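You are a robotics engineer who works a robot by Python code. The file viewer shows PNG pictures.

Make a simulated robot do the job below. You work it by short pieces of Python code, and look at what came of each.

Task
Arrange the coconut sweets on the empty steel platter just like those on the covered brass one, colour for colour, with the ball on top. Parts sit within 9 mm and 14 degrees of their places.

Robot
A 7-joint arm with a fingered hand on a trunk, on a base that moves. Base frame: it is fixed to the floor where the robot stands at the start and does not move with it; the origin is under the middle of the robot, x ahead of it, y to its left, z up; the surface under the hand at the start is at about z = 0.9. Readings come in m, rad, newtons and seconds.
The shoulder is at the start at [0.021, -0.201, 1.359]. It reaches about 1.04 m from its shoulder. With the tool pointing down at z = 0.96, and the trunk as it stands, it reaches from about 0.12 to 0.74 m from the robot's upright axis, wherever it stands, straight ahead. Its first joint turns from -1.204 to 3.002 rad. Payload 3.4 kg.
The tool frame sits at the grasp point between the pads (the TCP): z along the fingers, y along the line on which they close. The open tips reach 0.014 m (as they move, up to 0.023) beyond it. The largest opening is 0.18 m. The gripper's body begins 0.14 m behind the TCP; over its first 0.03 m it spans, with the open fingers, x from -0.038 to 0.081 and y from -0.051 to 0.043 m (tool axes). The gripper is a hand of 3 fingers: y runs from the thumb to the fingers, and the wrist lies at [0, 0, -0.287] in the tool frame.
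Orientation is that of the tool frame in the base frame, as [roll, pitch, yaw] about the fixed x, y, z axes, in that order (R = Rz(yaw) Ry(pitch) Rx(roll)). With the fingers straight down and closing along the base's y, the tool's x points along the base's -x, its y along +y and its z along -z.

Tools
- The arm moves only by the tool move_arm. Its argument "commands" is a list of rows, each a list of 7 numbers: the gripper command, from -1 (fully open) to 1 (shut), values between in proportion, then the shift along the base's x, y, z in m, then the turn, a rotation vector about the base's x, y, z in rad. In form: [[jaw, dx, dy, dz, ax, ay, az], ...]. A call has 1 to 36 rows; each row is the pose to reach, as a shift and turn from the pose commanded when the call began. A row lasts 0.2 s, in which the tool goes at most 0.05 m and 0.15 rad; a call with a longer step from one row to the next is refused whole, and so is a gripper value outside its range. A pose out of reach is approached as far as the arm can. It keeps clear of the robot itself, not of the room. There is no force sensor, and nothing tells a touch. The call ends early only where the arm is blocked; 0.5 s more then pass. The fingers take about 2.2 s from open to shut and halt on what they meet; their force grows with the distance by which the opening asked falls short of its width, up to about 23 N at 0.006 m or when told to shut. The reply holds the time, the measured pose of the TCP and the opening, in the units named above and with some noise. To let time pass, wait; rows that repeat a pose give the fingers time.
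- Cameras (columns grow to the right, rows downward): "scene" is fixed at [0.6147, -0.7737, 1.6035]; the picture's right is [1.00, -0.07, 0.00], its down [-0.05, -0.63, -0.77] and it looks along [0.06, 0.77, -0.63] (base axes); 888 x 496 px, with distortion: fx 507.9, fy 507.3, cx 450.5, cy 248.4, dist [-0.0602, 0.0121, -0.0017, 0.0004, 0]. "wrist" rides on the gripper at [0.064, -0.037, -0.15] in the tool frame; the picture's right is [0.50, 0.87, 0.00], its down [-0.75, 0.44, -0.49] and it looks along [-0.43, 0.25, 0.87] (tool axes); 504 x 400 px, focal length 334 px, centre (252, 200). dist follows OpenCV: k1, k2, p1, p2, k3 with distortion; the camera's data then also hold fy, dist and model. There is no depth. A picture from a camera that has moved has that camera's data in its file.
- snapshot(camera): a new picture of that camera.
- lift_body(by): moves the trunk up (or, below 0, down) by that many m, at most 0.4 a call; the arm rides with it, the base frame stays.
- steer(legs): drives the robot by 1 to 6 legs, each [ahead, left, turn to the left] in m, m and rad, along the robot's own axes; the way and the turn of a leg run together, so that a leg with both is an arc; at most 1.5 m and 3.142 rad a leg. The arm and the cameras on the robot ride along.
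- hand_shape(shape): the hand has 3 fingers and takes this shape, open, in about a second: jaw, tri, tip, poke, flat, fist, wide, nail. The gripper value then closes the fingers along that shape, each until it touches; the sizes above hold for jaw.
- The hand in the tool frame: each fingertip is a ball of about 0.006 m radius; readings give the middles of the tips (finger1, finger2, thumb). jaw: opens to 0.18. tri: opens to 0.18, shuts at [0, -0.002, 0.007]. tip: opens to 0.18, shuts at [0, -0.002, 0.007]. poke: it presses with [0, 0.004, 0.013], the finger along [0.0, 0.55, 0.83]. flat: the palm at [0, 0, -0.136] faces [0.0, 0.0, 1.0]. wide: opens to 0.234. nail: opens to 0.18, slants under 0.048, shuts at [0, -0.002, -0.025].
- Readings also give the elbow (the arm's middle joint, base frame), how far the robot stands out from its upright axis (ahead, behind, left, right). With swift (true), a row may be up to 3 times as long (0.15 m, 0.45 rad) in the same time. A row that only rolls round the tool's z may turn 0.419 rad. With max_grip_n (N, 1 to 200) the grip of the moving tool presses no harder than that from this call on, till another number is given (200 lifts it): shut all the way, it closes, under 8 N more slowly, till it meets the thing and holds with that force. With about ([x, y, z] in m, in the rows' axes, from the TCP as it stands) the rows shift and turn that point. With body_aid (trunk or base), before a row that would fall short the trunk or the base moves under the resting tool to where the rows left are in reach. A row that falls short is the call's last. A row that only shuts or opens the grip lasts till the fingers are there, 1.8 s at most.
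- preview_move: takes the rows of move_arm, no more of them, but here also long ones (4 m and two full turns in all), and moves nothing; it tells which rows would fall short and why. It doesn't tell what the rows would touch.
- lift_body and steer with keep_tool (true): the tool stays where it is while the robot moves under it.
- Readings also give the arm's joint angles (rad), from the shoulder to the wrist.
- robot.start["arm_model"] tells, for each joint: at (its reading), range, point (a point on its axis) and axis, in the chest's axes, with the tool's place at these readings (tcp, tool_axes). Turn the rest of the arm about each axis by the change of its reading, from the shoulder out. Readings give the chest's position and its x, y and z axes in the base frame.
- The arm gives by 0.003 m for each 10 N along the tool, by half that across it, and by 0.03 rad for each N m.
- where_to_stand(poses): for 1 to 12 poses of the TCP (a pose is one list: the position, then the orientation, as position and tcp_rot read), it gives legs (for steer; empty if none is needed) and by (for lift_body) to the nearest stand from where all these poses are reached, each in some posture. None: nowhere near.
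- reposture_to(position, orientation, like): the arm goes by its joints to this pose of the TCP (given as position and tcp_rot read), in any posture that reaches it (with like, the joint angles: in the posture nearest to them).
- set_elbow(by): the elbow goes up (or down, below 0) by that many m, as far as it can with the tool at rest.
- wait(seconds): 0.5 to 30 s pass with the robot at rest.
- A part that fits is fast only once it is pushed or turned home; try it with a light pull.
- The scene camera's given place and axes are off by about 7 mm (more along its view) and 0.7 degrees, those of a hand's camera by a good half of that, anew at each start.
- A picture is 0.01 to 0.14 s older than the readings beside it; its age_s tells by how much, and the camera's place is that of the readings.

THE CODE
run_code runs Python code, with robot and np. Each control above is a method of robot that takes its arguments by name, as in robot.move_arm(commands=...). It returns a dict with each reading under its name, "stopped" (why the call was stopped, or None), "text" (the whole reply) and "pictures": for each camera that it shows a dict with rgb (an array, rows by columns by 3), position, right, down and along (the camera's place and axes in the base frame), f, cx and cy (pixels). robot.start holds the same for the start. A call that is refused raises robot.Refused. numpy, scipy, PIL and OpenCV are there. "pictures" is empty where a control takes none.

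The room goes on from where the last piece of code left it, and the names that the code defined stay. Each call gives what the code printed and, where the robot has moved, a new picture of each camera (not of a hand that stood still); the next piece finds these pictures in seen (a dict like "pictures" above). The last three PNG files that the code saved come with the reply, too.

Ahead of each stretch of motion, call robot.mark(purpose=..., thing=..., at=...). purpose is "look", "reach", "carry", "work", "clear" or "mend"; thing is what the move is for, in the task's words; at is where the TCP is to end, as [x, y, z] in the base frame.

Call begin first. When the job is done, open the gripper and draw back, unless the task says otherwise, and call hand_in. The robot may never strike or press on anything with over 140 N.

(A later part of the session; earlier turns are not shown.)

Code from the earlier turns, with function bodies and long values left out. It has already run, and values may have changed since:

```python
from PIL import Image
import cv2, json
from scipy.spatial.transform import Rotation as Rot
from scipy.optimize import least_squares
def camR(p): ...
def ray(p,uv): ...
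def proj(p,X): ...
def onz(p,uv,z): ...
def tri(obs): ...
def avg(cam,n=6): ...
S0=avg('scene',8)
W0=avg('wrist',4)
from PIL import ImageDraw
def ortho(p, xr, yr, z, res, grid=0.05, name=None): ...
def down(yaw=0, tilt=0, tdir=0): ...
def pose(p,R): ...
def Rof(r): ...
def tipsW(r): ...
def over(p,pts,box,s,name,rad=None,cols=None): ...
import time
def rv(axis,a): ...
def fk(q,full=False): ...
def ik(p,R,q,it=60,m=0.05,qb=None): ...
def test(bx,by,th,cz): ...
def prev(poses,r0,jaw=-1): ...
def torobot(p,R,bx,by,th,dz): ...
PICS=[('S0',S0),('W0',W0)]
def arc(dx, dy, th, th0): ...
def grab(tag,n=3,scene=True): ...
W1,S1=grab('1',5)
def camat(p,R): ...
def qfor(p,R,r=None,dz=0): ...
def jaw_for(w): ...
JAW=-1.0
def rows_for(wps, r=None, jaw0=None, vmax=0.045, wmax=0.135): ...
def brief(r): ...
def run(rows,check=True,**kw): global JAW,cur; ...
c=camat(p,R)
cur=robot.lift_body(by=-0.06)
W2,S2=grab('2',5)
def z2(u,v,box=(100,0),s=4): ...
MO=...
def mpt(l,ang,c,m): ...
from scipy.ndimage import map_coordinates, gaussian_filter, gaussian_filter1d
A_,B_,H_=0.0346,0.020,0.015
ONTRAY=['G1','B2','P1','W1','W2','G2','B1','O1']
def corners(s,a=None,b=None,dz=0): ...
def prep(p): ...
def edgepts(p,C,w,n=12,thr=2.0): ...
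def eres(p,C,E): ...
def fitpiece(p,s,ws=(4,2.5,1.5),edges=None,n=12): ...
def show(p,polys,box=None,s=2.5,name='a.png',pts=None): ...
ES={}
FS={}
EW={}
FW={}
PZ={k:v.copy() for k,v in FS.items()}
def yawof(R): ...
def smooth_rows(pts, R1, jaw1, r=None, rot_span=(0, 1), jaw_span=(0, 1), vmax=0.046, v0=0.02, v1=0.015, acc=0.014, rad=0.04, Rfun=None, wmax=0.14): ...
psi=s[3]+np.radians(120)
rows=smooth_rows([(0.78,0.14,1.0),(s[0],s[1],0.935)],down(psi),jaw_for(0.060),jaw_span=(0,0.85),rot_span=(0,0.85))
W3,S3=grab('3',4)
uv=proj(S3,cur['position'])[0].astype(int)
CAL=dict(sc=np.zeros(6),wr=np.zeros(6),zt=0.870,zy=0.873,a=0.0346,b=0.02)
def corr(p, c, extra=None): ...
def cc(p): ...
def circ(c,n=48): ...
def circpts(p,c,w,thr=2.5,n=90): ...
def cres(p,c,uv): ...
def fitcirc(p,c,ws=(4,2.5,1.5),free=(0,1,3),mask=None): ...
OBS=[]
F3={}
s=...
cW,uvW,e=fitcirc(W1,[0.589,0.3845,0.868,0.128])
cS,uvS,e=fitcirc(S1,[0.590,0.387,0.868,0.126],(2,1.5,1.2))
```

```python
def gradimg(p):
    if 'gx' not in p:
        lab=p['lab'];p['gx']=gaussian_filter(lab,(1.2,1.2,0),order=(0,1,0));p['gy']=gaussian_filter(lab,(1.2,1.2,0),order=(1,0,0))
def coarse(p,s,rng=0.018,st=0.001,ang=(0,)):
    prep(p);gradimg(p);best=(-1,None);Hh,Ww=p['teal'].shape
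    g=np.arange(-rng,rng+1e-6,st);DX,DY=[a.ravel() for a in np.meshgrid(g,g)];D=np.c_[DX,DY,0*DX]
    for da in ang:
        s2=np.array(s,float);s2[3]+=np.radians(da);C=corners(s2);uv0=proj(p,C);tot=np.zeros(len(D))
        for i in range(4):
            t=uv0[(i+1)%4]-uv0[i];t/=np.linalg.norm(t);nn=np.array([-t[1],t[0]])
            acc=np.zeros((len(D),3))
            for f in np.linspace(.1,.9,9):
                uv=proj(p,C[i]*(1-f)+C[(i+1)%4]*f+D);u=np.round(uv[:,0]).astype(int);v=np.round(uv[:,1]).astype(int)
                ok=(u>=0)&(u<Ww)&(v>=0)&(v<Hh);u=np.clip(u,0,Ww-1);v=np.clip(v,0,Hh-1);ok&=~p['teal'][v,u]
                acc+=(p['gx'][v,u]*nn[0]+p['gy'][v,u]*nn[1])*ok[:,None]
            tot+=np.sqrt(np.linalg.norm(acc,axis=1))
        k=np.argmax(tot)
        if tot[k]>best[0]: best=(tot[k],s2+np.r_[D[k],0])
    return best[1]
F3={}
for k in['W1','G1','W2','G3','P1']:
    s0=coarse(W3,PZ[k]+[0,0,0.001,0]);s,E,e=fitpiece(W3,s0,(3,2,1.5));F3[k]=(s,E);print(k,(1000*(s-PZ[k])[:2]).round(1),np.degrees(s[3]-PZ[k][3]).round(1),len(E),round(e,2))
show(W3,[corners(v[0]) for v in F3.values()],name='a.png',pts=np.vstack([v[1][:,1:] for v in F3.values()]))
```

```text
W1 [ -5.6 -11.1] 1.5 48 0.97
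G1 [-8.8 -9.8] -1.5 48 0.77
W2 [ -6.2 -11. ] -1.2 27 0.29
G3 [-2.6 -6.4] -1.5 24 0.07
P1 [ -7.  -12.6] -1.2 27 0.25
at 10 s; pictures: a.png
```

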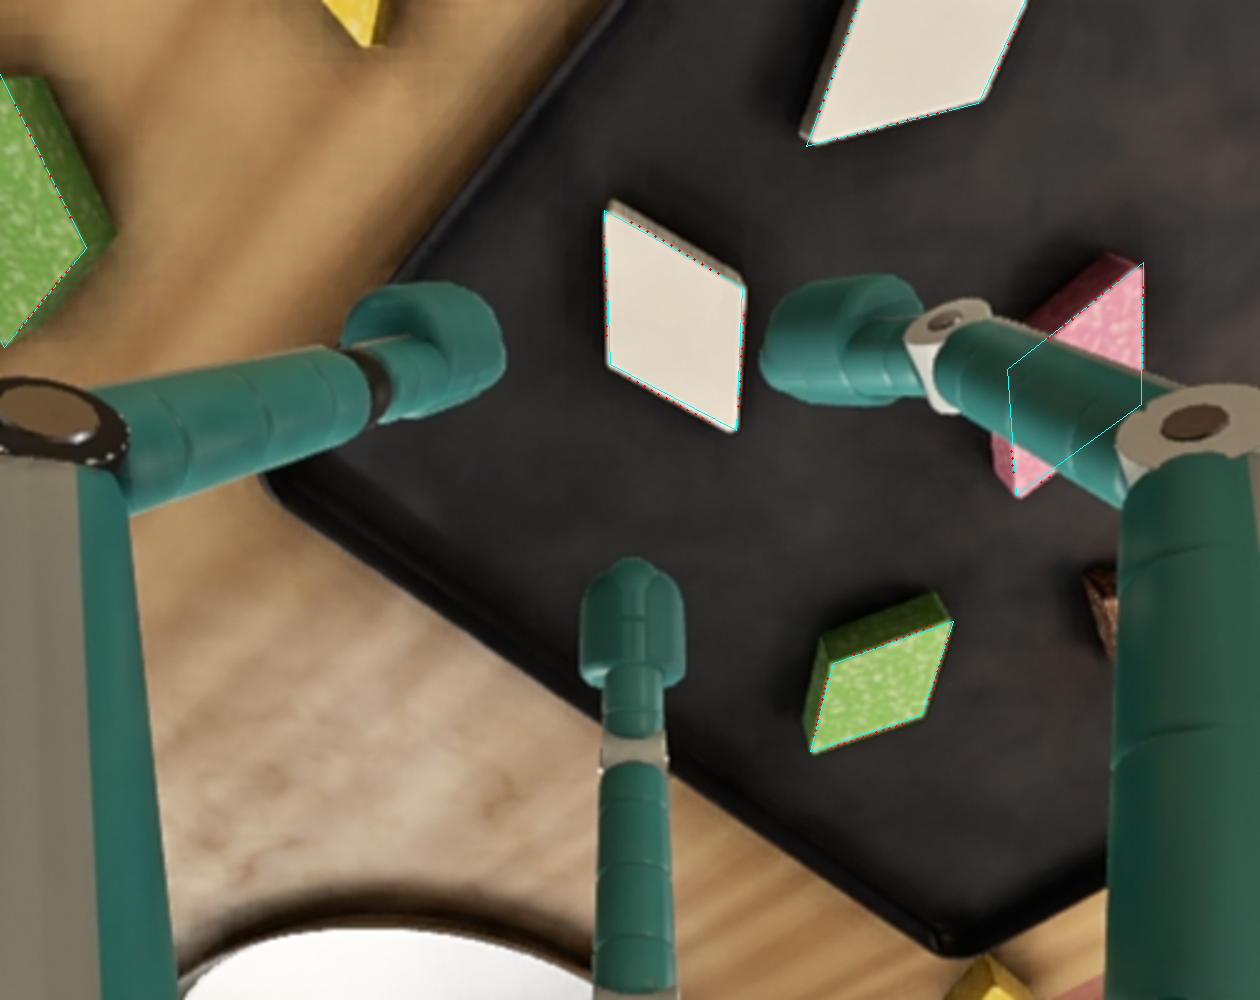

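```python
for k in F3: OBS.append((W3,'p',k,F3[k][1]))
uvS2=uvS[uvS[:,1]<190]
OBS.append((W1,'c','rim',uvW));OBS.append((S1,'c','rim',uvS2))
c2,uv2,e=fitcirc(W2,cW,(6,4,2.5,1.5),free=(0,1));print(c2,len(uv2),e)
c3,uv3,e=fitcirc(W3,cW,(6,4,2.5,1.5),free=(0,1));print(c3,len(uv3),e)
OBS.append((W2,'c','rim',uv2));OBS.append((W3,'c','rim',uv3))
im=Image.new('RGB',(1260,1000));im.paste(show(W2,[circ(c2)],(370,200,504,400),4,None,uv2),(0,0));im.paste(show(W3,[circ(c3)],(60,340,260,400),3.5,None,uv3),(550,0));im.save('b.png')
# model corners in the scene picture (10x crop from 470,135)
MS=[('s',267,'o',655,703),('r',237,'+',612,718),('r',237,'o',462,720),('r',237,'-',372,636),('r',297,'-',703,720),('r',297,'o',858,720),('r',297,'+',915,648),('s',207,'o',368,616),('r',177,'+',320,593),('r',177,'o',245,535),('r',357,'-',948,603),('r',357,'o',1000,543),('t',177,'o',325,490),('t',177,'i',555,473),('t',297,'i',668,510)]
Tt=np.mean(W3['r']['fingertips'],0);Tw=np.array(W3['r']['position'])+Rof(W3['r'])@Tt
TIPOBS=[(W3,Tw,proj(W3,Tw)[0]+[-1,0.5])]
CIRC={'rim':np.array([0.589,0.3845,0.868,0.128])}
MOD=dict(cx=.91,cy=.345,ph=-.039,r1=.048,r2=.083,r3=.048,h=.015,z1=.873)
ZG={k:('zy' if k in ONTRAY else 'zt') for k in PZ}
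from scipy.sparse import lil_matrix
def BA(verbose=True):
    names=sorted({o[2] for o in OBS if o[1]=='p'});pics=[]
    for o in OBS:
        if 'dist' not in o[0] and not any(o[0] is q for q in pics): pics.append(o[0])
    zs=sorted({ZG[k] for k in names});idx={};x0=[];sc=[]
    def add(n,v,s):
        v=np.atleast_1d(v);idx[n]=np.arange(len(x0),len(x0)+len(v));x0.extend(v);sc.extend(np.broadcast_to(s,v.shape))
    s6=[.001]*3+[.002]*3
    add('sc',CAL['sc'],s6);add('wr',CAL['wr'],s6)
    for z in zs: add(z,CAL[z],.001)
    add('ab',[CAL['a'],CAL['b']],.001)
    for k in names: add(k,PZ[k][[0,1,3]],[.001,.001,.03])
    for k in CIRC: add(k,CIRC[k],.001)
    mk=list(MOD);add('mod',[MOD[k] for k in mk],.001)
    for i in range(len(pics)): add(('pic',i),np.zeros(6),s6)
    add('bias',np.zeros(len(OBS)),.3)
    pid=lambda p:[i for i,q in enumerate(pics) if q is p][0]
    blocks=[]
    def cam(x,p): return corr(p,x[idx['sc']]) if 'dist' in p else corr(p,x[idx['wr']],x[idx[('pic',pid(p))]])
    def cidx(p): return list(idx['sc']) if 'dist' in p else list(idx['wr'])+list(idx[('pic',pid(p))])
    for j,(p,kind,k,E) in enumerate(OBS):
        bj=idx['bias'][j];w=min(1,np.sqrt(8/len(E)))/0.3 if kind=='p' else min(1,np.sqrt(12/len(E)))/0.3
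        if kind=='p':
            def f(x,p=p,k=k,E=E,bj=bj,w=w):
                v=x[idx[k]];a,b=x[idx['ab']];return (eres(cam(x,p),corners([v[0],v[1],x[idx[ZG[k]]][0],v[2]],a,b),E)-x[bj])*w
            blocks.append((f,cidx(p)+list(idx[k])+list(idx['ab'])+list(idx[ZG[k]])+[bj],(kind,k,w)))
        else:
            blocks.append((lambda x,p=p,k=k,E=E,bj=bj,w=w:(cres(cam(x,p),x[idx[k]],E)-x[bj])*w,cidx(p)+list(idx[k])+[bj],(kind,k,w)))
    def md(x): m=dict(zip(mk,x[idx['mod']]));m['a'],m['b']=x[idx['ab']];return m
    u2=np.array([z2(*o[3:]) for o in MO]);us=np.array([z2(*o[3:],box=(470,135),s=10) for o in MS])
    blocks.append((lambda x:(proj(cam(x,W2),[mpt(*o[:3],md(x)) for o in MO])-u2).ravel()/1.0,cidx(W2)+list(idx['mod'])+list(idx['ab']),('m','W',1)))
    blocks.append((lambda x:(proj(cam(x,S0),[mpt(*o[:3],md(x)) for o in MS])-us).ravel()/0.8,cidx(S0)+list(idx['mod'])+list(idx['ab']),('m','S',1/.8)))
    for p,X,uv in TIPOBS: blocks.append((lambda x,p=p,X=X,uv=uv:(proj(corr(p,x[idx['wr']]),X)[0]-uv)/1.0,list(idx['wr']),('tip','',1)))
    blocks.append((lambda x:x[idx['sc']]/np.array([.005,.005,.008,.01,.01,.01]),list(idx['sc']),None))
    blocks.append((lambda x:x[idx['wr']]/np.array([.003,.003,.004,.006,.006,.006]),list(idx['wr']),None))
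    blocks.append((lambda x:x[idx['bias']]/0.6,list(idx['bias']),None))
    for i in range(len(pics)): blocks.append((lambda x,i=i:x[idx[('pic',i)]]/np.array([.0004]*3+[.001]*3),list(idx[('pic',i)]),None))
    x=np.array(x0,float);sc=np.array(sc,float)
    for it in range(6):
        Hs=np.zeros((len(x),len(x)));g=np.zeros(len(x))
        for f,ii,info in blocks:
            r=f(x);J=np.zeros((len(r),len(ii)))
            for a,i in enumerate(ii):
                y=x.copy();y[i]+=sc[i]*1e-2;J[:,a]=(f(y)-r)/1e-2
            wt=np.ones(len(r)) if info is None else 1/np.sqrt(1+(r/info[2]/0.7)**2)
            Hs[np.ix_(ii,ii)]+=J.T@(J*wt[:,None]);g[ii]+=J.T@(r*wt)
        dx=-np.linalg.solve(Hs+1e-6*np.eye(len(x)),g);x+=dx*sc
        if np.abs(dx).max()<0.05: break
    sd=np.sqrt(np.diag(np.linalg.inv(Hs+1e-6*np.eye(len(x)))))*sc
    CAL['sc']=x[idx['sc']];CAL['wr']=x[idx['wr']];CAL['a'],CAL['b']=x[idx['ab']]
    for z in zs: CAL[z]=x[idx[z]][0]
    for k in names: v=x[idx[k]];PZ[k]=np.array([v[0],v[1],CAL[ZG[k]],v[2]])
    for k in CIRC: CIRC[k]=x[idx[k]]
    MOD.update(dict(zip(mk,x[idx['mod']])))
    if verbose:
        for n in['sc','wr','ab','mod']+zs+list(CIRC): print(n,(1000*x[idx[n]]).round(1).tolist(),'+-',(1000*sd[idx[n]]).round(1).tolist())
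        print('pics',[(1000*x[idx[('pic',i)]]).round(1).tolist() for i in range(len(pics))][-6:])
        print('res',[(b[2][1],round(float(np.sqrt(np.mean(b[0](x)**2))/b[2][2]),2)) for b in blocks if b[2]][-25:])
    return x,idx,sd
t=time.time();x,idx,sd=BA();print(time.time()-t)
print({k:(v[:2].round(4).tolist(),round(np.degrees(v[3]),1)) for k,v in PZ.items()})
```

```text
[0.58635611 0.37894343 0.868      0.12823547] 24 0.26663721170910126
[0.58094334 0.39500768 0.868      0.12823547] 23 0.09338215652265375
sc [-5.0, 0.2, -4.6, -2.4, 3.3, 1.4] +- [1.6, 1.7, 1.9, 1.4, 1.4, 1.3]
wr [0.3, 1.5, -2.7, 9.5, 0.3, 3.1] +- [0.6, 0.6, 1.4, 1.3, 1.4, 1.2]
ab [34.4, 19.9] +- [0.2, 0.1]
mod [909.1, 342.6, -43.8, 47.1, 82.2, 47.5, 14.9, 877.9] +- [0.8, 0.9, 2.4, 0.5, 0.4, 0.3, 0.7, 1.7]
zt [877.1] +- [1.5]
zy [881.5] +- [1.4]
rim [589.6, 376.8, 876.1, 125.8] +- [0.7, 0.8, 1.7, 0.4]
pics [[0.2, 0.0, 0.0, -0.7, 0.3, -0.5], [0.4, -0.6, 0.3, 0.8, 1.1, -0.6], [-0.3, -0.4, -0.2, 1.3, -0.9, 0.1], [-0.4, 0.9, -0.2, -1.0, -0.6, 1.1]]
res [('O1', 0.13), ('B3', 0.28), ('O2', 0.07), ('Y1', 0.08), ('B1', 0.13), ('G2', 0.16), ('B2', 0.14), ('P1', 0.09), ('W1', 0.1), ('W2', 0.22), ('B3', 0.43), ('O2', 0.1), ('P2', 0.1), ('W1', 0.12), ('G1', 0.07), ('W2', 0.09), ('G3', 0.11), ('P1', 0.11), ('rim', 0.14), ('rim', 0.2), ('rim', 0.96), ('rim', 0.15), ('W', 0.77), ('S', 0.72), ('', 0.28)]
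1.0704874992370605
{'Y2': ([0.4216, 0.1622], np.float64(-36.9)), 'G1': ([0.6124, 0.0626], np.float64(96.2)), 'B2': ([0.5536, -0.0105], np.float64(8.0)), 'P1': ([0.6501, -0.0402], np.float64(116.4)), 'W1': ([0.7417, 0.0152], np.float64(-19.4)), 'W2': ([0.7434, -0.0709], np.float64(84.6)), 'G3': ([0.8851, 0.1023], np.float64(110.9)), 'W3': ([0.9818, 0.0836], np.float64(25.7)), 'Y3': ([0.8612, -0.0095], np.float64(-40.9)), 'O3': ([0.9759, -0.0865], np.float64(31.7)), 'P2': ([0.8384, -0.1237], np.float64(84.7)), 'P3': ([0.4116, -0.0573], np.float64(65.3)), 'G2': ([0.5365, -0.1956], np.float64(84.1)), 'B1': ([0.5336, -0.2935], np.float64(67.9)), 'Y1': ([0.4149, -0.3085], np.float64(16.2)), 'O1': ([0.718, -0.3145], np.float64(25.5)), 'B3': ([0.8497, -0.2732], np.float64(-2.6)), 'O2': ([0.9348, -0.2659], np.float64(-11.9))}
at 10 s; pictures: b.png
```

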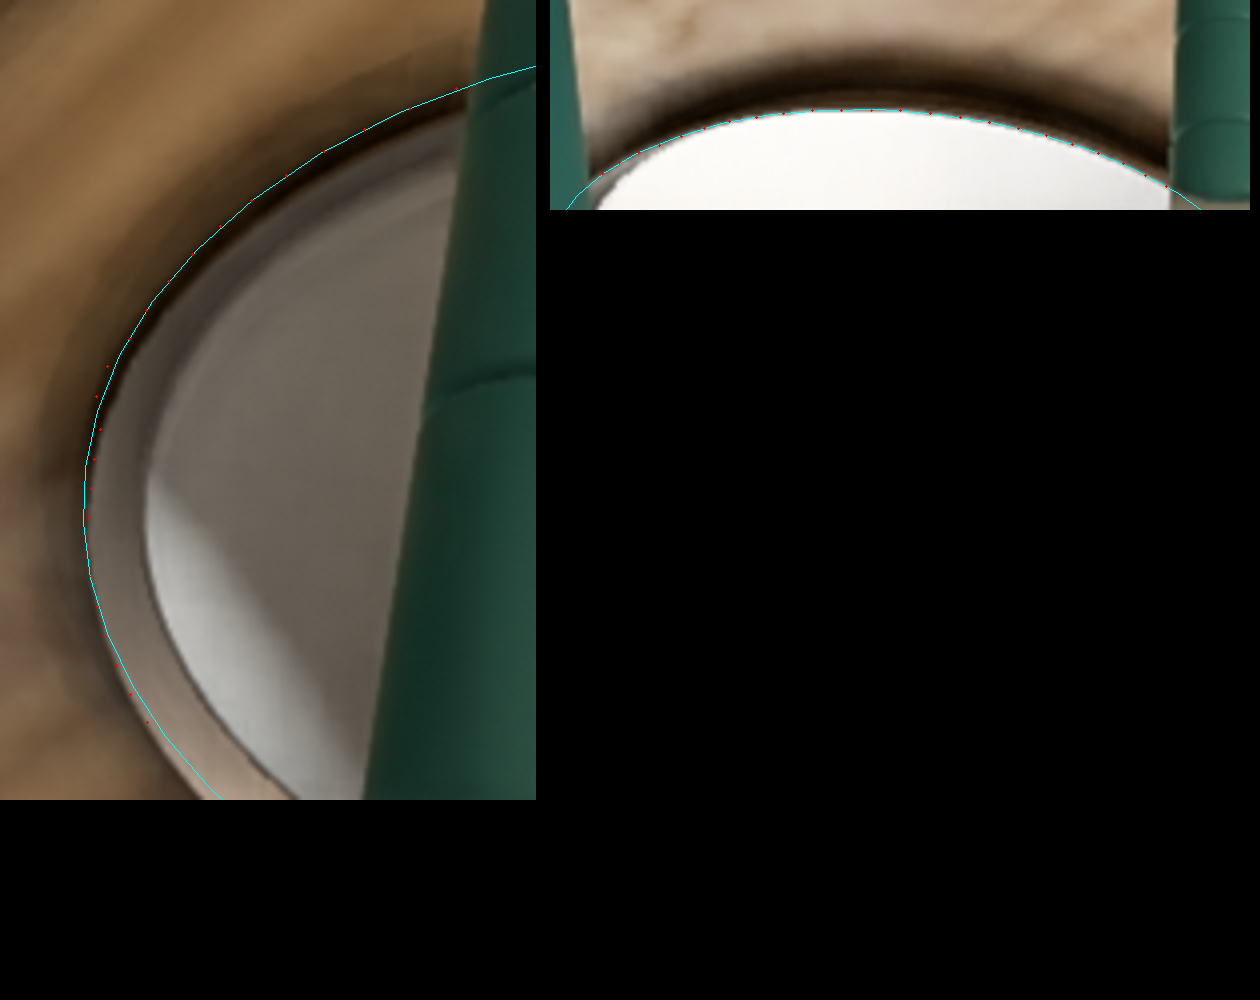

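```python
OBS=[o for o in OBS if not(o[1]=='c' and (o[0] is W2 or o[0] is W3))]
x,idx,sd=BA()
s=PZ['W1'];psi=s[3]+np.radians(120);print(s)
run(smooth_rows([(s[0],s[1],0.905),(s[0],s[1],s[2]+0.002)],down(psi),jaw_for(0.054),v0=0.015,v1=0.006,acc=0.006,rad=0.01,jaw_span=(0,0.6),rot_span=(0,0.5)))
W4,S4=grab('4',3)
c=cc(W4);F={}
for k in['W1','G1','P1','W2']:
    s,E,e=fitpiece(c,PZ[k],(4,3,2));F[k]=(s,E);print(k,(1000*(s-PZ[k])[:2]).round(1),np.degrees(s[3]-PZ[k][3]).round(1),len(E),round(e,2))
show(c,[corners(v[0]) for v in F.values()],name='a.png',pts=np.vstack([v[1][:,1:] for v in F.values()]))
uv=proj(S4,cur['position'])[0].astype(int)
over(cc(S4),tipsW(cur),(uv[0]-50,uv[1]-60,uv[0]+50,uv[1]+30),10,'b.png',0.006)
```

```text
Traceback (most recent call last):
  File "code19", line 3, in <module>
    x,idx,sd=BA()
             ~~^^
  File "code18", line 47, in BA
    blocks.append((lambda x:(proj(cam(x,W2),[mpt(*o[:3],md(x)) for o in MO])-u2).ravel()/1.0,cidx(W2)+list(idx['mod'])+list(idx['ab']),('m','W',1)))
                                                                                             ~~~~^^^^
  File "code18", line 36, in cidx
    def cidx(p): return list(idx['sc']) if 'dist' in p else list(idx['wr'])+list(idx[('pic',pid(p))])
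                                                                                            ~~~^^^
  File "code18", line 33, in <lambda>
    pid=lambda p:[i for i,q in enumerate(pics) if q is p][0]
                 ~~~~~~~~~~~~~~~~~~~~~~~~~~~~~~~~~~~~~~~~^^^
IndexError: list index out of range
at 10 s; pictures: none, as the robot has not moved
```

```python
# keep W2 in the picture list through its clean rim points (left part only)
OBS.append((W2,'c','rim',uv2[(uv2[:,1]>310)&(uv2[:,1]<360)]))
x,idx,sd=BA()
s=PZ['W1'];psi=s[3]+np.radians(120);print(s)
assert abs(s[2]-0.8815)<0.004
run(smooth_rows([(s[0],s[1],0.905),(s[0],s[1],s[2]+0.002)],down(psi),jaw_for(0.054),v0=0.015,v1=0.006,acc=0.006,rad=0.01,jaw_span=(0,0.6),rot_span=(0,0.5)))
W4,S4=grab('4',3)
c=cc(W4);F={}
for k in['W1','G1','P1','W2']:
    s,E,e=fitpiece(c,PZ[k],(4,3,2));F[k]=(s,E);print(k,(1000*(s-PZ[k])[:2]).round(1),np.degrees(s[3]-PZ[k][3]).round(1),len(E),round(e,2))
show(c,[corners(v[0]) for v in F.values()],name='a.png',pts=np.vstack([v[1][:,1:] for v in F.values()]))
uv=proj(S4,cur['position'])[0].astype(int)
over(cc(S4),tipsW(cur),(uv[0]-50,uv[1]-60,uv[0]+50,uv[1]+30),10,'b.png',0.006)
```

```text
sc [-3.8, 1.3, -3.6, -1.2, 1.5, -0.6] +- [1.6, 1.9, 2.1, 1.5, 1.5, 1.4]
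wr [0.0, 1.1, -1.3, 7.1, 2.3, 0.3] +- [0.6, 0.6, 1.5, 1.4, 1.5, 1.4]
ab [34.2, 19.8] +- [0.2, 0.1]
mod [908.2, 341.9, -39.5, 46.5, 81.3, 47.0, 14.8, 878.9] +- [0.8, 0.9, 2.5, 0.5, 0.4, 0.3, 0.7, 1.8]
zt [876.6] +- [1.5]
zy [880.9] +- [1.4]
rim [588.0, 378.6, 876.2, 125.0] +- [0.7, 1.0, 1.9, 0.5]
pics [[0.0, -0.0, 0.0, 0.0, -0.1, 0.1], [0.1, -0.1, -0.0, 0.0, 0.3, -0.2], [-0.1, -0.1, -0.0, 0.3, -0.2, 0.0], [-0.0, 0.2, -0.0, -0.2, -0.0, 0.1]]
res [('Y1', 0.06), ('O1', 0.13), ('B3', 0.26), ('O2', 0.08), ('Y1', 0.08), ('B1', 0.14), ('G2', 0.16), ('B2', 0.14), ('P1', 0.08), ('W1', 0.09), ('W2', 0.21), ('B3', 0.42), ('O2', 0.11), ('P2', 0.1), ('W1', 0.12), ('G1', 0.07), ('W2', 0.09), ('G3', 0.11), ('P1', 0.11), ('rim', 0.14), ('rim', 0.15), ('rim', 0.15), ('W', 0.79), ('S', 0.66), ('', 0.09)]
[ 0.74134126  0.01646313  0.88093506 -0.33594813]
t 11.5 stop None p [0.7407, 0.0167, 0.884] rot [3.133, 0.002, -1.378] w 0.0531 q [0.353, 1.906, -1.293, 1.304, -0.843, 0.857, 0.239] elb [0.4951, -0.1339, 1.3971]
  tips [[0.0293, 0.0161, 0.0069], [-0.0296, 0.0155, 0.0068], [0.0, -0.0335, 0.0085]]
W1 [-1.5 -0.5] -0.2 48 0.06
G1 [-0.7 -0.6] 0.1 48 0.04
P1 [-0.7 -0.2] 0.7 24 0.2
W2 [-1.2 -0.2] 0.2 32 0.16
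at 12 s; pictures: scene, wrist, a.png, b.png
```

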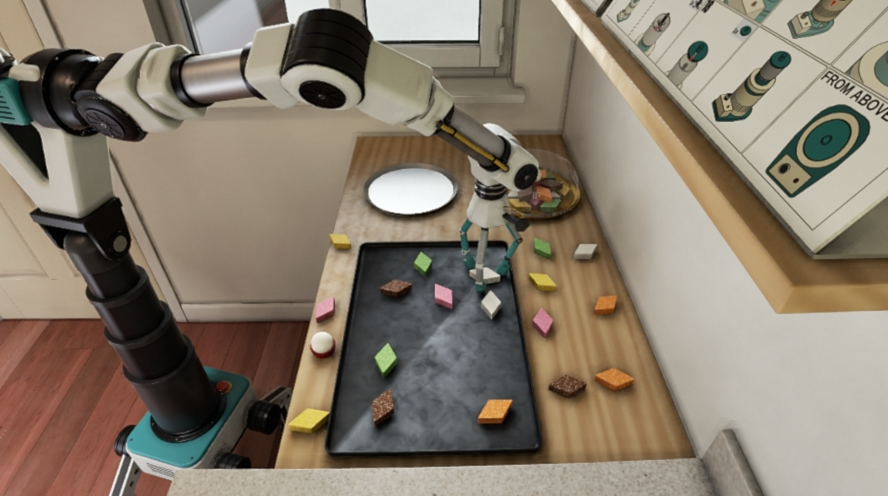

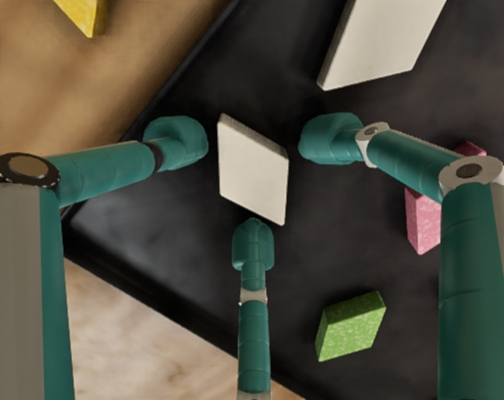

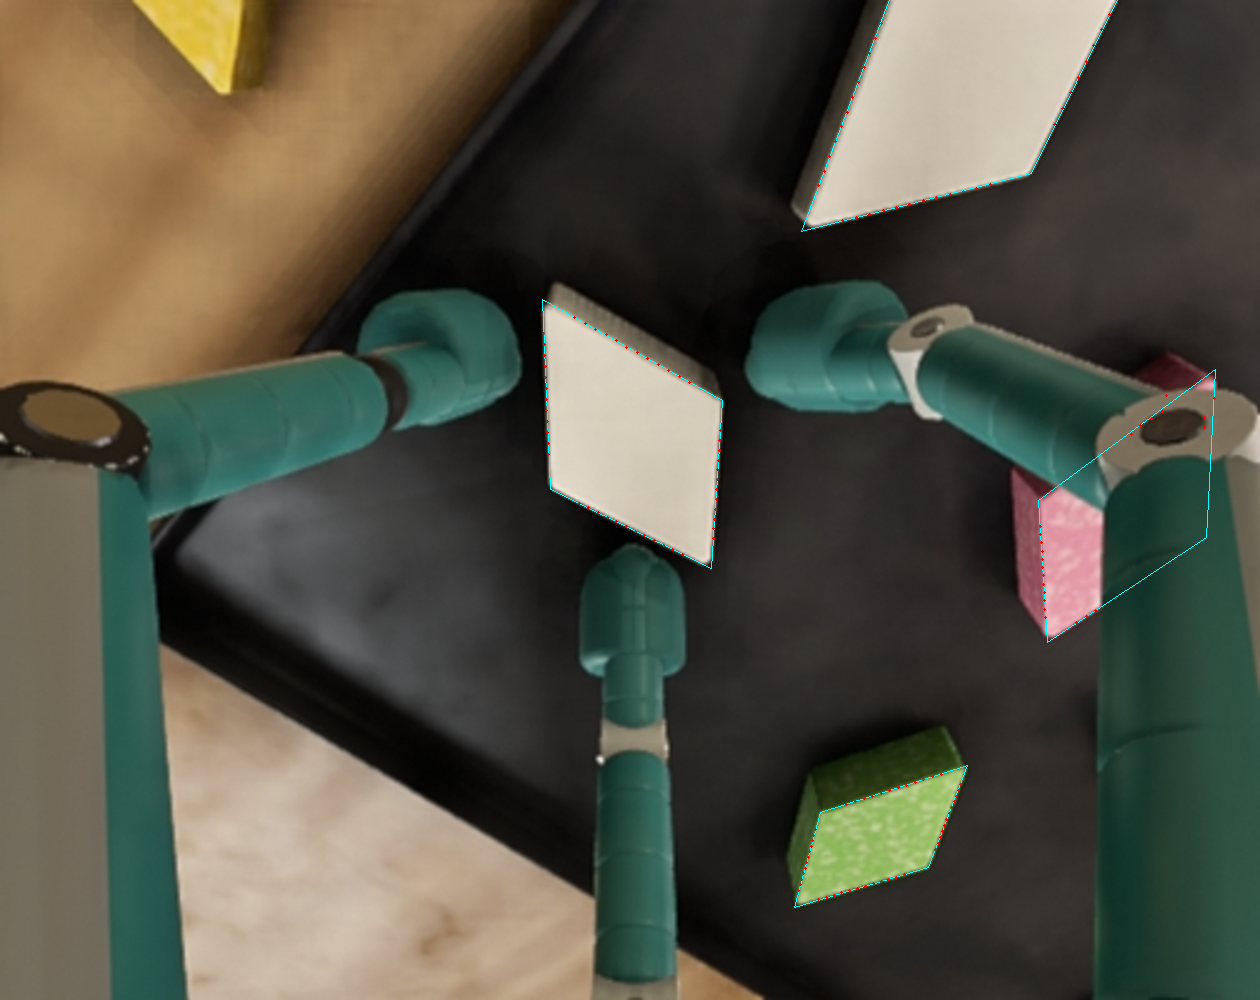

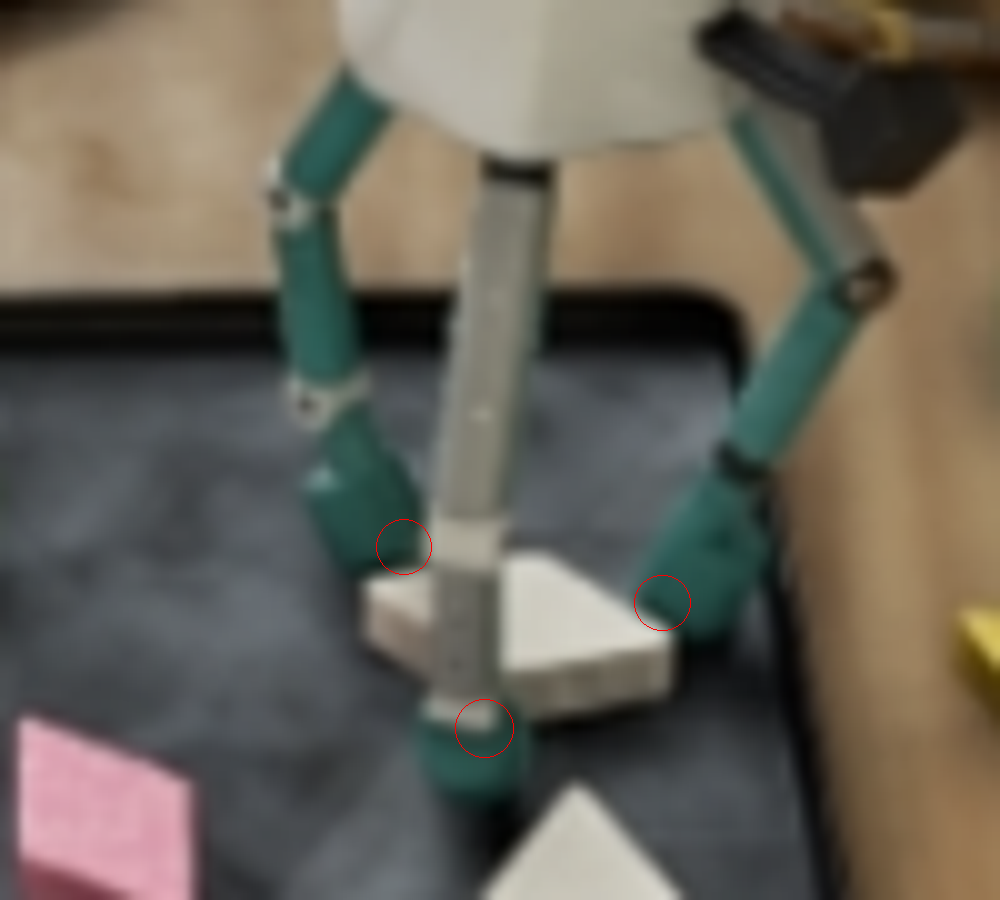

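```python
for k in F: OBS.append((W4,'p',k,F[k][1]))
run([[1,0,0,0,0,0,0]],check=False,max_grip_n=5)
W5,S5=grab('5',3)
c=cc(W5);s,E,e=fitpiece(c,F['W1'][0],(4,3,2));print((1000*(s-F['W1'][0])[:2]).round(1),np.degrees(s[3]-F['W1'][0][3]).round(1),len(E),round(e,2))
show(c,[corners(s)],(130,80,380,290),5,name='a.png',pts=E[:,1:])
x,idx,sd=BA()
```

```text
t 12.8 stop None p [0.7406, 0.0165, 0.8839] rot [3.133, 0.002, -1.378] w 0.0352 q [0.353, 1.908, -1.295, 1.306, -0.843, 0.855, 0.239] elb [0.4951, -0.1339, 1.3971]
  tips [[0.0224, 0.0131, 0.008], [-0.0208, 0.0112, 0.0065], [-0.0003, -0.0236, 0.0074]]
[-0.7 -1.1] -1.9 32 0.05
sc [-4.3, 1.3, -4.8, -0.7, 1.8, 0.5] +- [1.6, 1.9, 2.1, 1.5, 1.4, 1.4]
wr [-0.1, 1.3, -2.9, 7.7, 2.7, 1.2] +- [0.6, 0.6, 1.4, 1.3, 1.5, 1.3]
ab [34.3, 19.9] +- [0.2, 0.1]
mod [908.1, 341.2, -40.1, 46.5, 81.4, 47.0, 14.8, 880.0] +- [0.8, 0.9, 2.5, 0.5, 0.4, 0.3, 0.7, 1.6]
zt [877.6] +- [1.4]
zy [882.0] +- [1.3]
rim [588.0, 377.7, 878.0, 125.0] +- [0.7, 0.9, 1.8, 0.5]
pics [[-0.0, -0.1, 0.1, 0.2, -0.3, 0.0], [0.6, -0.0, 0.6, -0.5, 0.5, 0.0], [-0.1, -0.0, -0.0, 0.2, -0.1, -0.0], [-0.0, 0.2, -0.0, -0.2, -0.0, -0.0], [-0.6, -0.1, -0.7, 0.4, 0.0, 0.0]]
res [('Y1', 0.07), ('B1', 0.14), ('G2', 0.16), ('B2', 0.13), ('P1', 0.08), ('W1', 0.09), ('W2', 0.22), ('B3', 0.42), ('O2', 0.11), ('P2', 0.11), ('W1', 0.15), ('G1', 0.07), ('W2', 0.06), ('G3', 0.11), ('P1', 0.18), ('rim', 0.14), ('rim', 0.15), ('rim', 0.15), ('W1', 0.13), ('G1', 0.09), ('P1', 1.35), ('W2', 0.08), ('W', 0.82), ('S', 0.68), ('', 0.19)]
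at 13 s; pictures: scene, wrist, a.png
```

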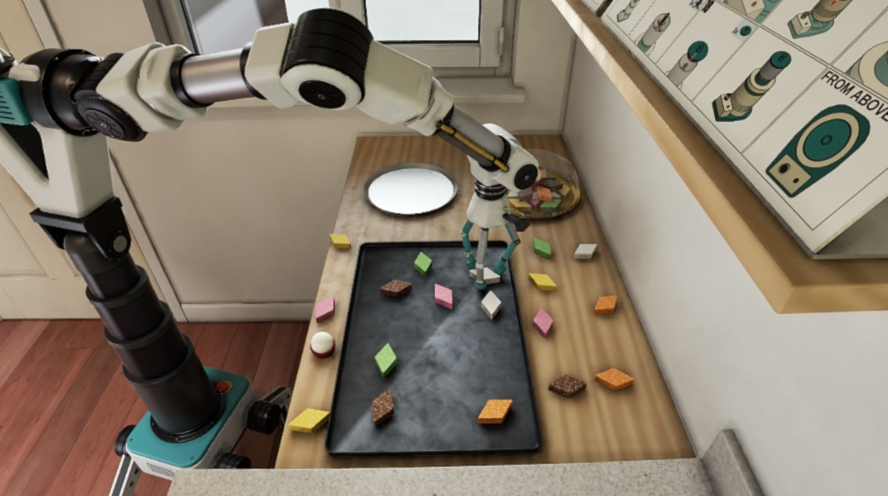

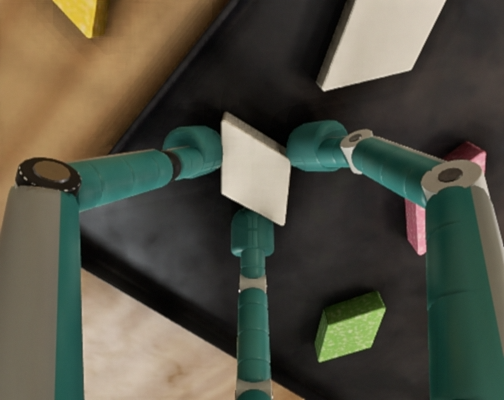

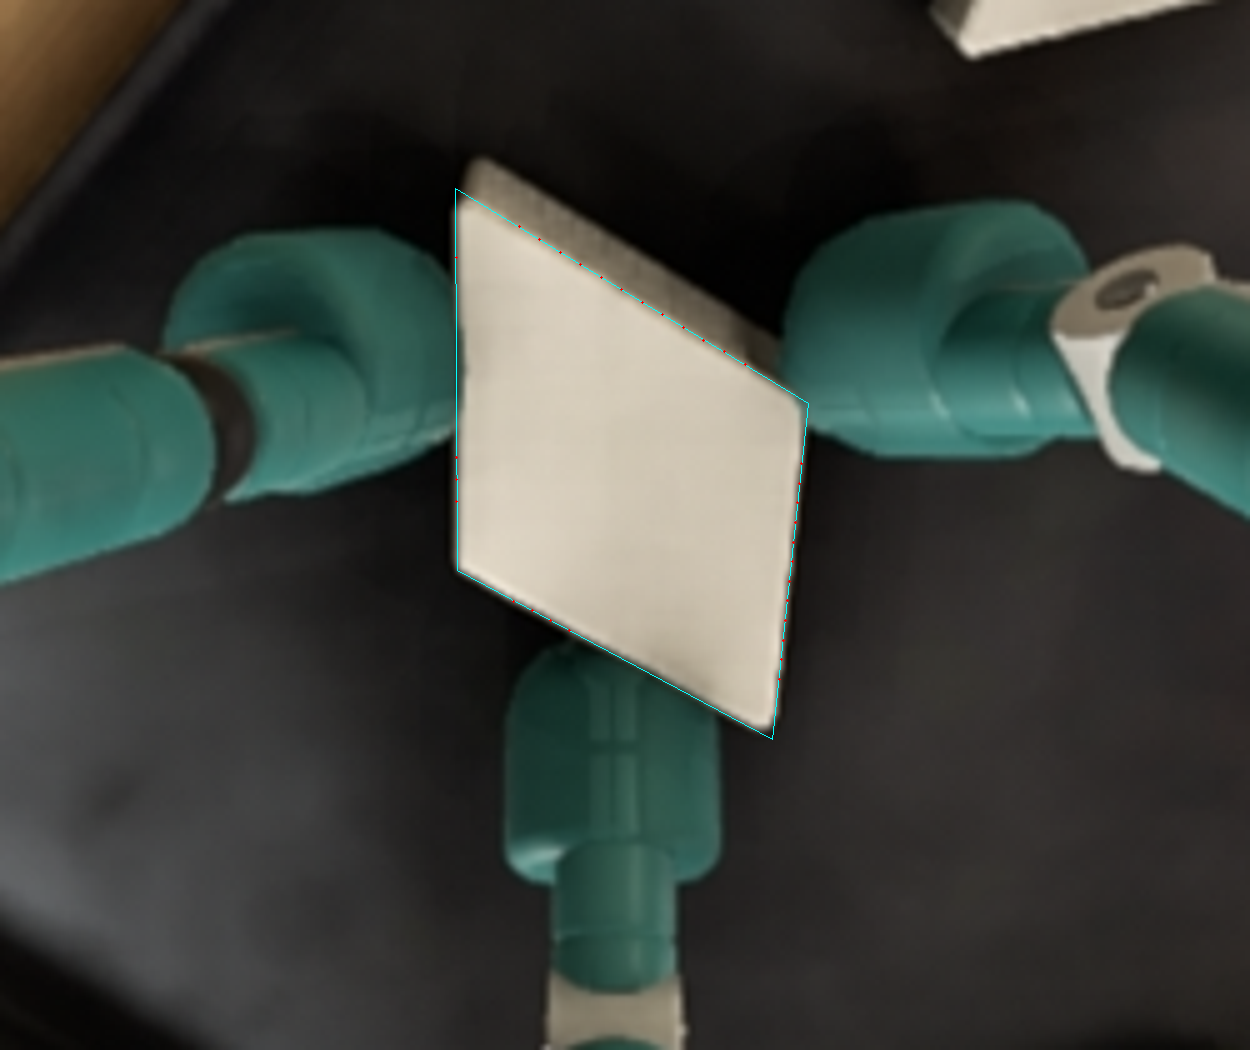

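```python
A_,B_=0.0344,0.0199
PH=np.radians(-5.3);R1_,R2_,R3_=0.047,0.0816,0.047
CEN=CIRC['rim'][:2].copy();ZP=0.8805
def wrap(a,per=2*np.pi): return (a+per/2)%per-per/2
def slot(kind,ang):
    t=np.radians(ang)+PH;r={'s':R1_,'r':R2_,'t':R3_}[kind]
    return np.array([CEN[0]+r*np.cos(t),CEN[1]+r*np.sin(t),ZP+(H_ if kind=='t' else 0),t+(np.pi/2 if kind=='r' else 0)])
def posew(W):
    # tool pose averaged over the snapshots of a wrist picture
    R=camR(W)@CRn.T;return W['position']-R@CPn,R
ws=[p for n,p in PICS if n[0]=='W']
CRn=Rot.from_matrix([Rof(p['r']).T@camR(p) for p in ws]).mean().as_matrix();CPn=np.mean([Rof(p['r']).T@(p['position']-p['r']['position']) for p in ws],0);print(CPn)
def tohand(s,W):
    p,R=posew(W);return np.r_[R.T@(s[:3]-p),s[3]-yawof(R)]
def fromhand(h,W):
    p,R=posew(W);return np.r_[p+R@h[:3],h[3]+yawof(R)]
def tcp_for(h,t,psi_near):
    psi=psi_near+wrap(t[3]-h[3]-psi_near,np.pi);R=down(psi)
    return t[:3]-R@h[:3],psi
s,E,e=fitpiece(cc(W5),np.r_[s[:2] if False else F['W1'][0][:2],CAL['zy'],F['W1'][0][3]],(4,3,2,1.5))
HAND=tohand(s,W5);print(HAND)
TG=slot('s',330);p,psi=tcp_for(HAND,TG,yawof(Rof(cur)));print(TG,p,np.degrees(psi))
robot.mark(purpose='carry',thing='white sweet',at=list(map(float,p)))
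p0=np.array(cur['position'])
run(smooth_rows([p0+[0,0,0.055],p+[0,0,0.06],p+[0,0,0.02]],down(psi),1,v0=0.01,v1=0.01,rad=0.03,rot_span=(0.1,0.85)))
W6,S6=grab('6',3)
c=cc(W6);s0=fromhand(HAND,W6);s,E,e=fitpiece(c,s0,(4,3,2,1.5));print((1000*(s-s0)[:2]).round(1),np.degrees(s[3]-s0[3]).round(1),len(E),round(e,2))
cr,uvr,e=fitcirc(c,CIRC['rim'],(4,2.5,1.5),free=(0,1));print(cr,CIRC['rim'],len(uvr),e)
show(c,[corners(s),circ(cr)],name='a.png',pts=np.vstack([E[:,1:],uvr]))
```

```text
[ 0.0632944  -0.03733371 -0.1497203 ]
[ 1.99798456e-03  4.67293546e-04  9.43682567e-04 -2.13187727e+00]
[0.62631518 0.35049736 0.8805     5.66708408] [0.62689164 0.35246663 0.88144368] 86.84756983406946
t 16.5 stop None p [0.6257, 0.3546, 0.9003] rot [-3.14, 0.005, -1.622] w 0.0361 q [-0.941, 2.077, 0.236, 1.306, -1.0, 0.946, 1.166] elb [0.5192, 0.0647, 1.3857]
  tips [[0.0229, 0.0131, 0.0082], [-0.0194, 0.0116, 0.0069], [-0.0003, -0.0236, 0.0074]]
[-0.2 -0.3] 1.3 34 0.17
[0.58743308 0.37946679 0.87799736 0.12504884] [0.58795672 0.37765667 0.87799736 0.12504884] 62 0.20384172447476143
at 16 s; pictures: scene, wrist, a.png
```

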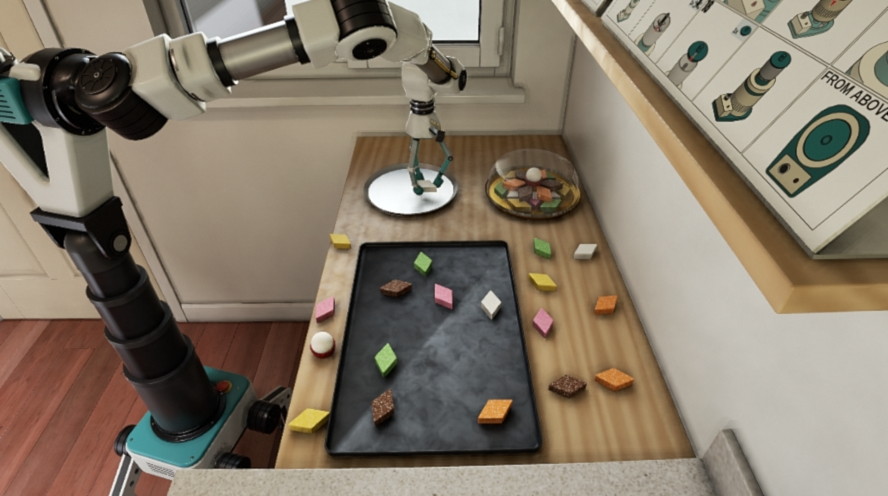

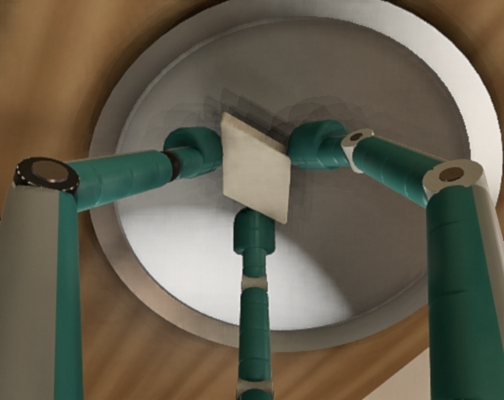

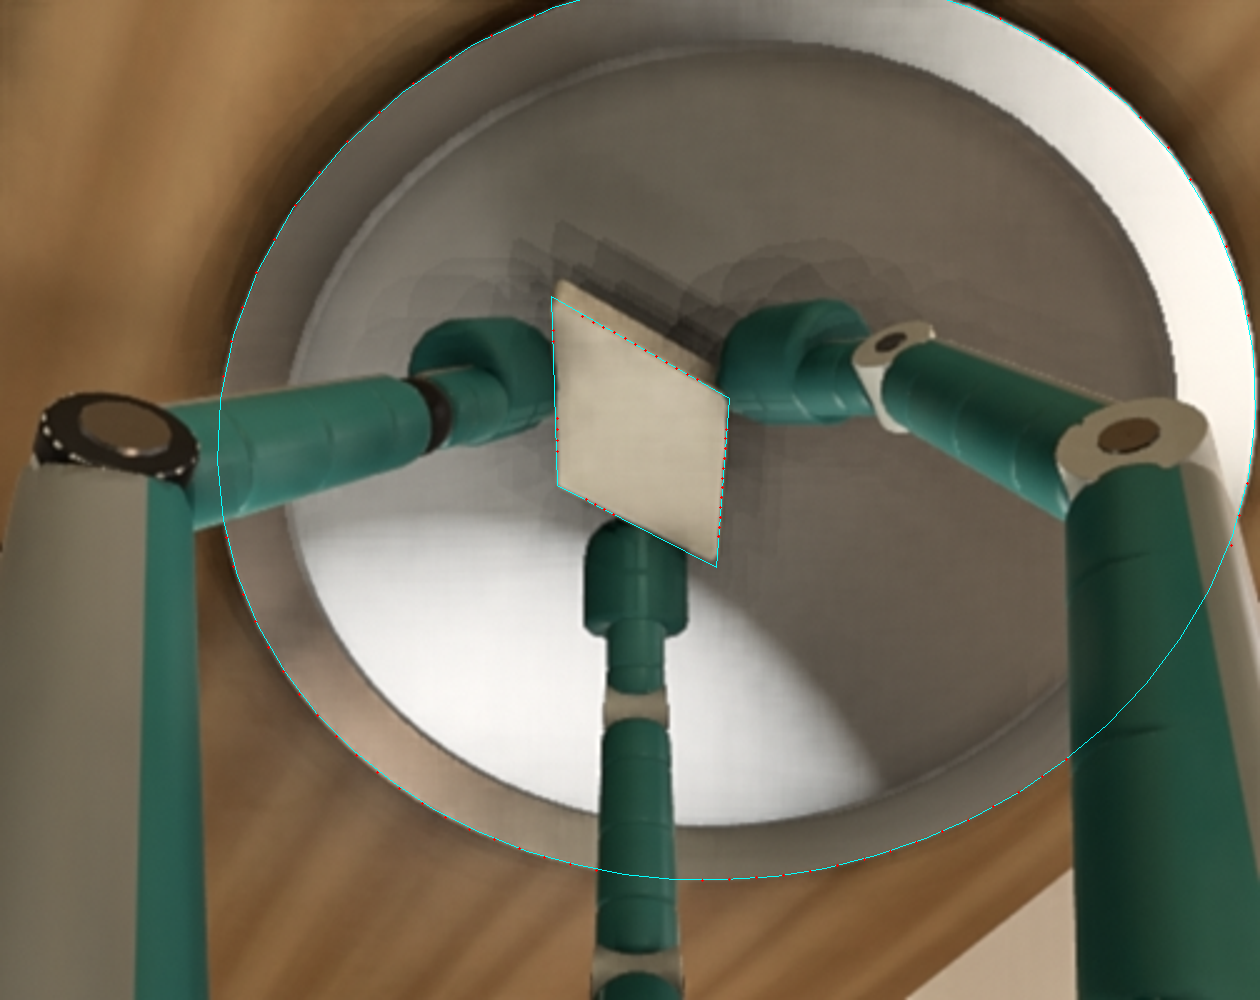

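```python
OBS.append((W6,'c','rim',uvr))
HAND=tohand(s,W6)
ci,uvi,e=fitcirc(cc(W1),[0.588,0.378,0.866,0.112],(3,2,1.5));print(ci,len(uvi),e)
cj,uvj,e=fitcirc(cc(W6),ci,(5,3,2,1.5));print(cj,len(uvj),e)
show(cc(W1),[circ(ci,90)],(50,0,310,240),4,'b.png',uvi);show(cc(W6),[circ(cj,90)],name='a.png',pts=uvj)
CIRC['flat']=ci.copy();OBS.append((W1,'c','flat',uvi));OBS.append((W6,'c','flat',uvj))
x,idx,sd=BA()
```

```text
[0.58830625 0.37795833 0.866      0.11377824] 82 0.5009188126105054
[0.58730102 0.37914208 0.866      0.11373187] 62 0.2122819805205513
sc [-3.7, 1.7, -5.1, -0.2, 1.1, 0.3] +- [1.5, 1.8, 2.0, 1.4, 1.3, 1.4]
wr [-0.4, 1.0, -2.8, 6.2, 3.5, 1.3] +- [0.5, 0.6, 1.3, 1.1, 1.2, 1.3]
ab [34.3, 19.9] +- [0.2, 0.1]
mod [908.0, 341.6, -39.8, 46.4, 81.3, 47.0, 14.8, 880.1] +- [0.7, 0.9, 2.5, 0.5, 0.4, 0.3, 0.7, 1.6]
zt [877.7] +- [1.4]
zy [882.0] +- [1.2]
rim [587.5, 378.9, 877.8, 124.9] +- [0.6, 0.7, 1.5, 0.4]
flat [587.8, 378.4, 866.8, 113.4] +- [0.6, 0.7, 1.6, 0.5]
pics [[-0.0, -0.2, 0.1, 1.0, -0.6, -0.1], [0.6, 0.0, 0.5, -0.5, 0.4, -0.0], [-0.1, 0.3, 0.1, -0.6, 0.2, 0.0], [-0.1, 0.3, -0.1, -0.4, -0.2, 0.2], [-0.6, 0.1, -0.7, 0.4, 0.0, 0.1], [0.1, -0.5, -0.0, 0.3, 0.1, -0.1]]
res [('B2', 0.13), ('P1', 0.08), ('W1', 0.1), ('W2', 0.21), ('B3', 0.41), ('O2', 0.11), ('P2', 0.1), ('W1', 0.15), ('G1', 0.08), ('W2', 0.06), ('G3', 0.11), ('P1', 0.18), ('rim', 0.2), ('rim', 0.15), ('rim', 0.17), ('W1', 0.13), ('G1', 0.09), ('P1', 1.36), ('W2', 0.08), ('rim', 0.2), ('flat', 0.65), ('flat', 0.57), ('W', 0.83), ('S', 0.68), ('', 0.33)]
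at 16 s; pictures: b.png, a.png
```

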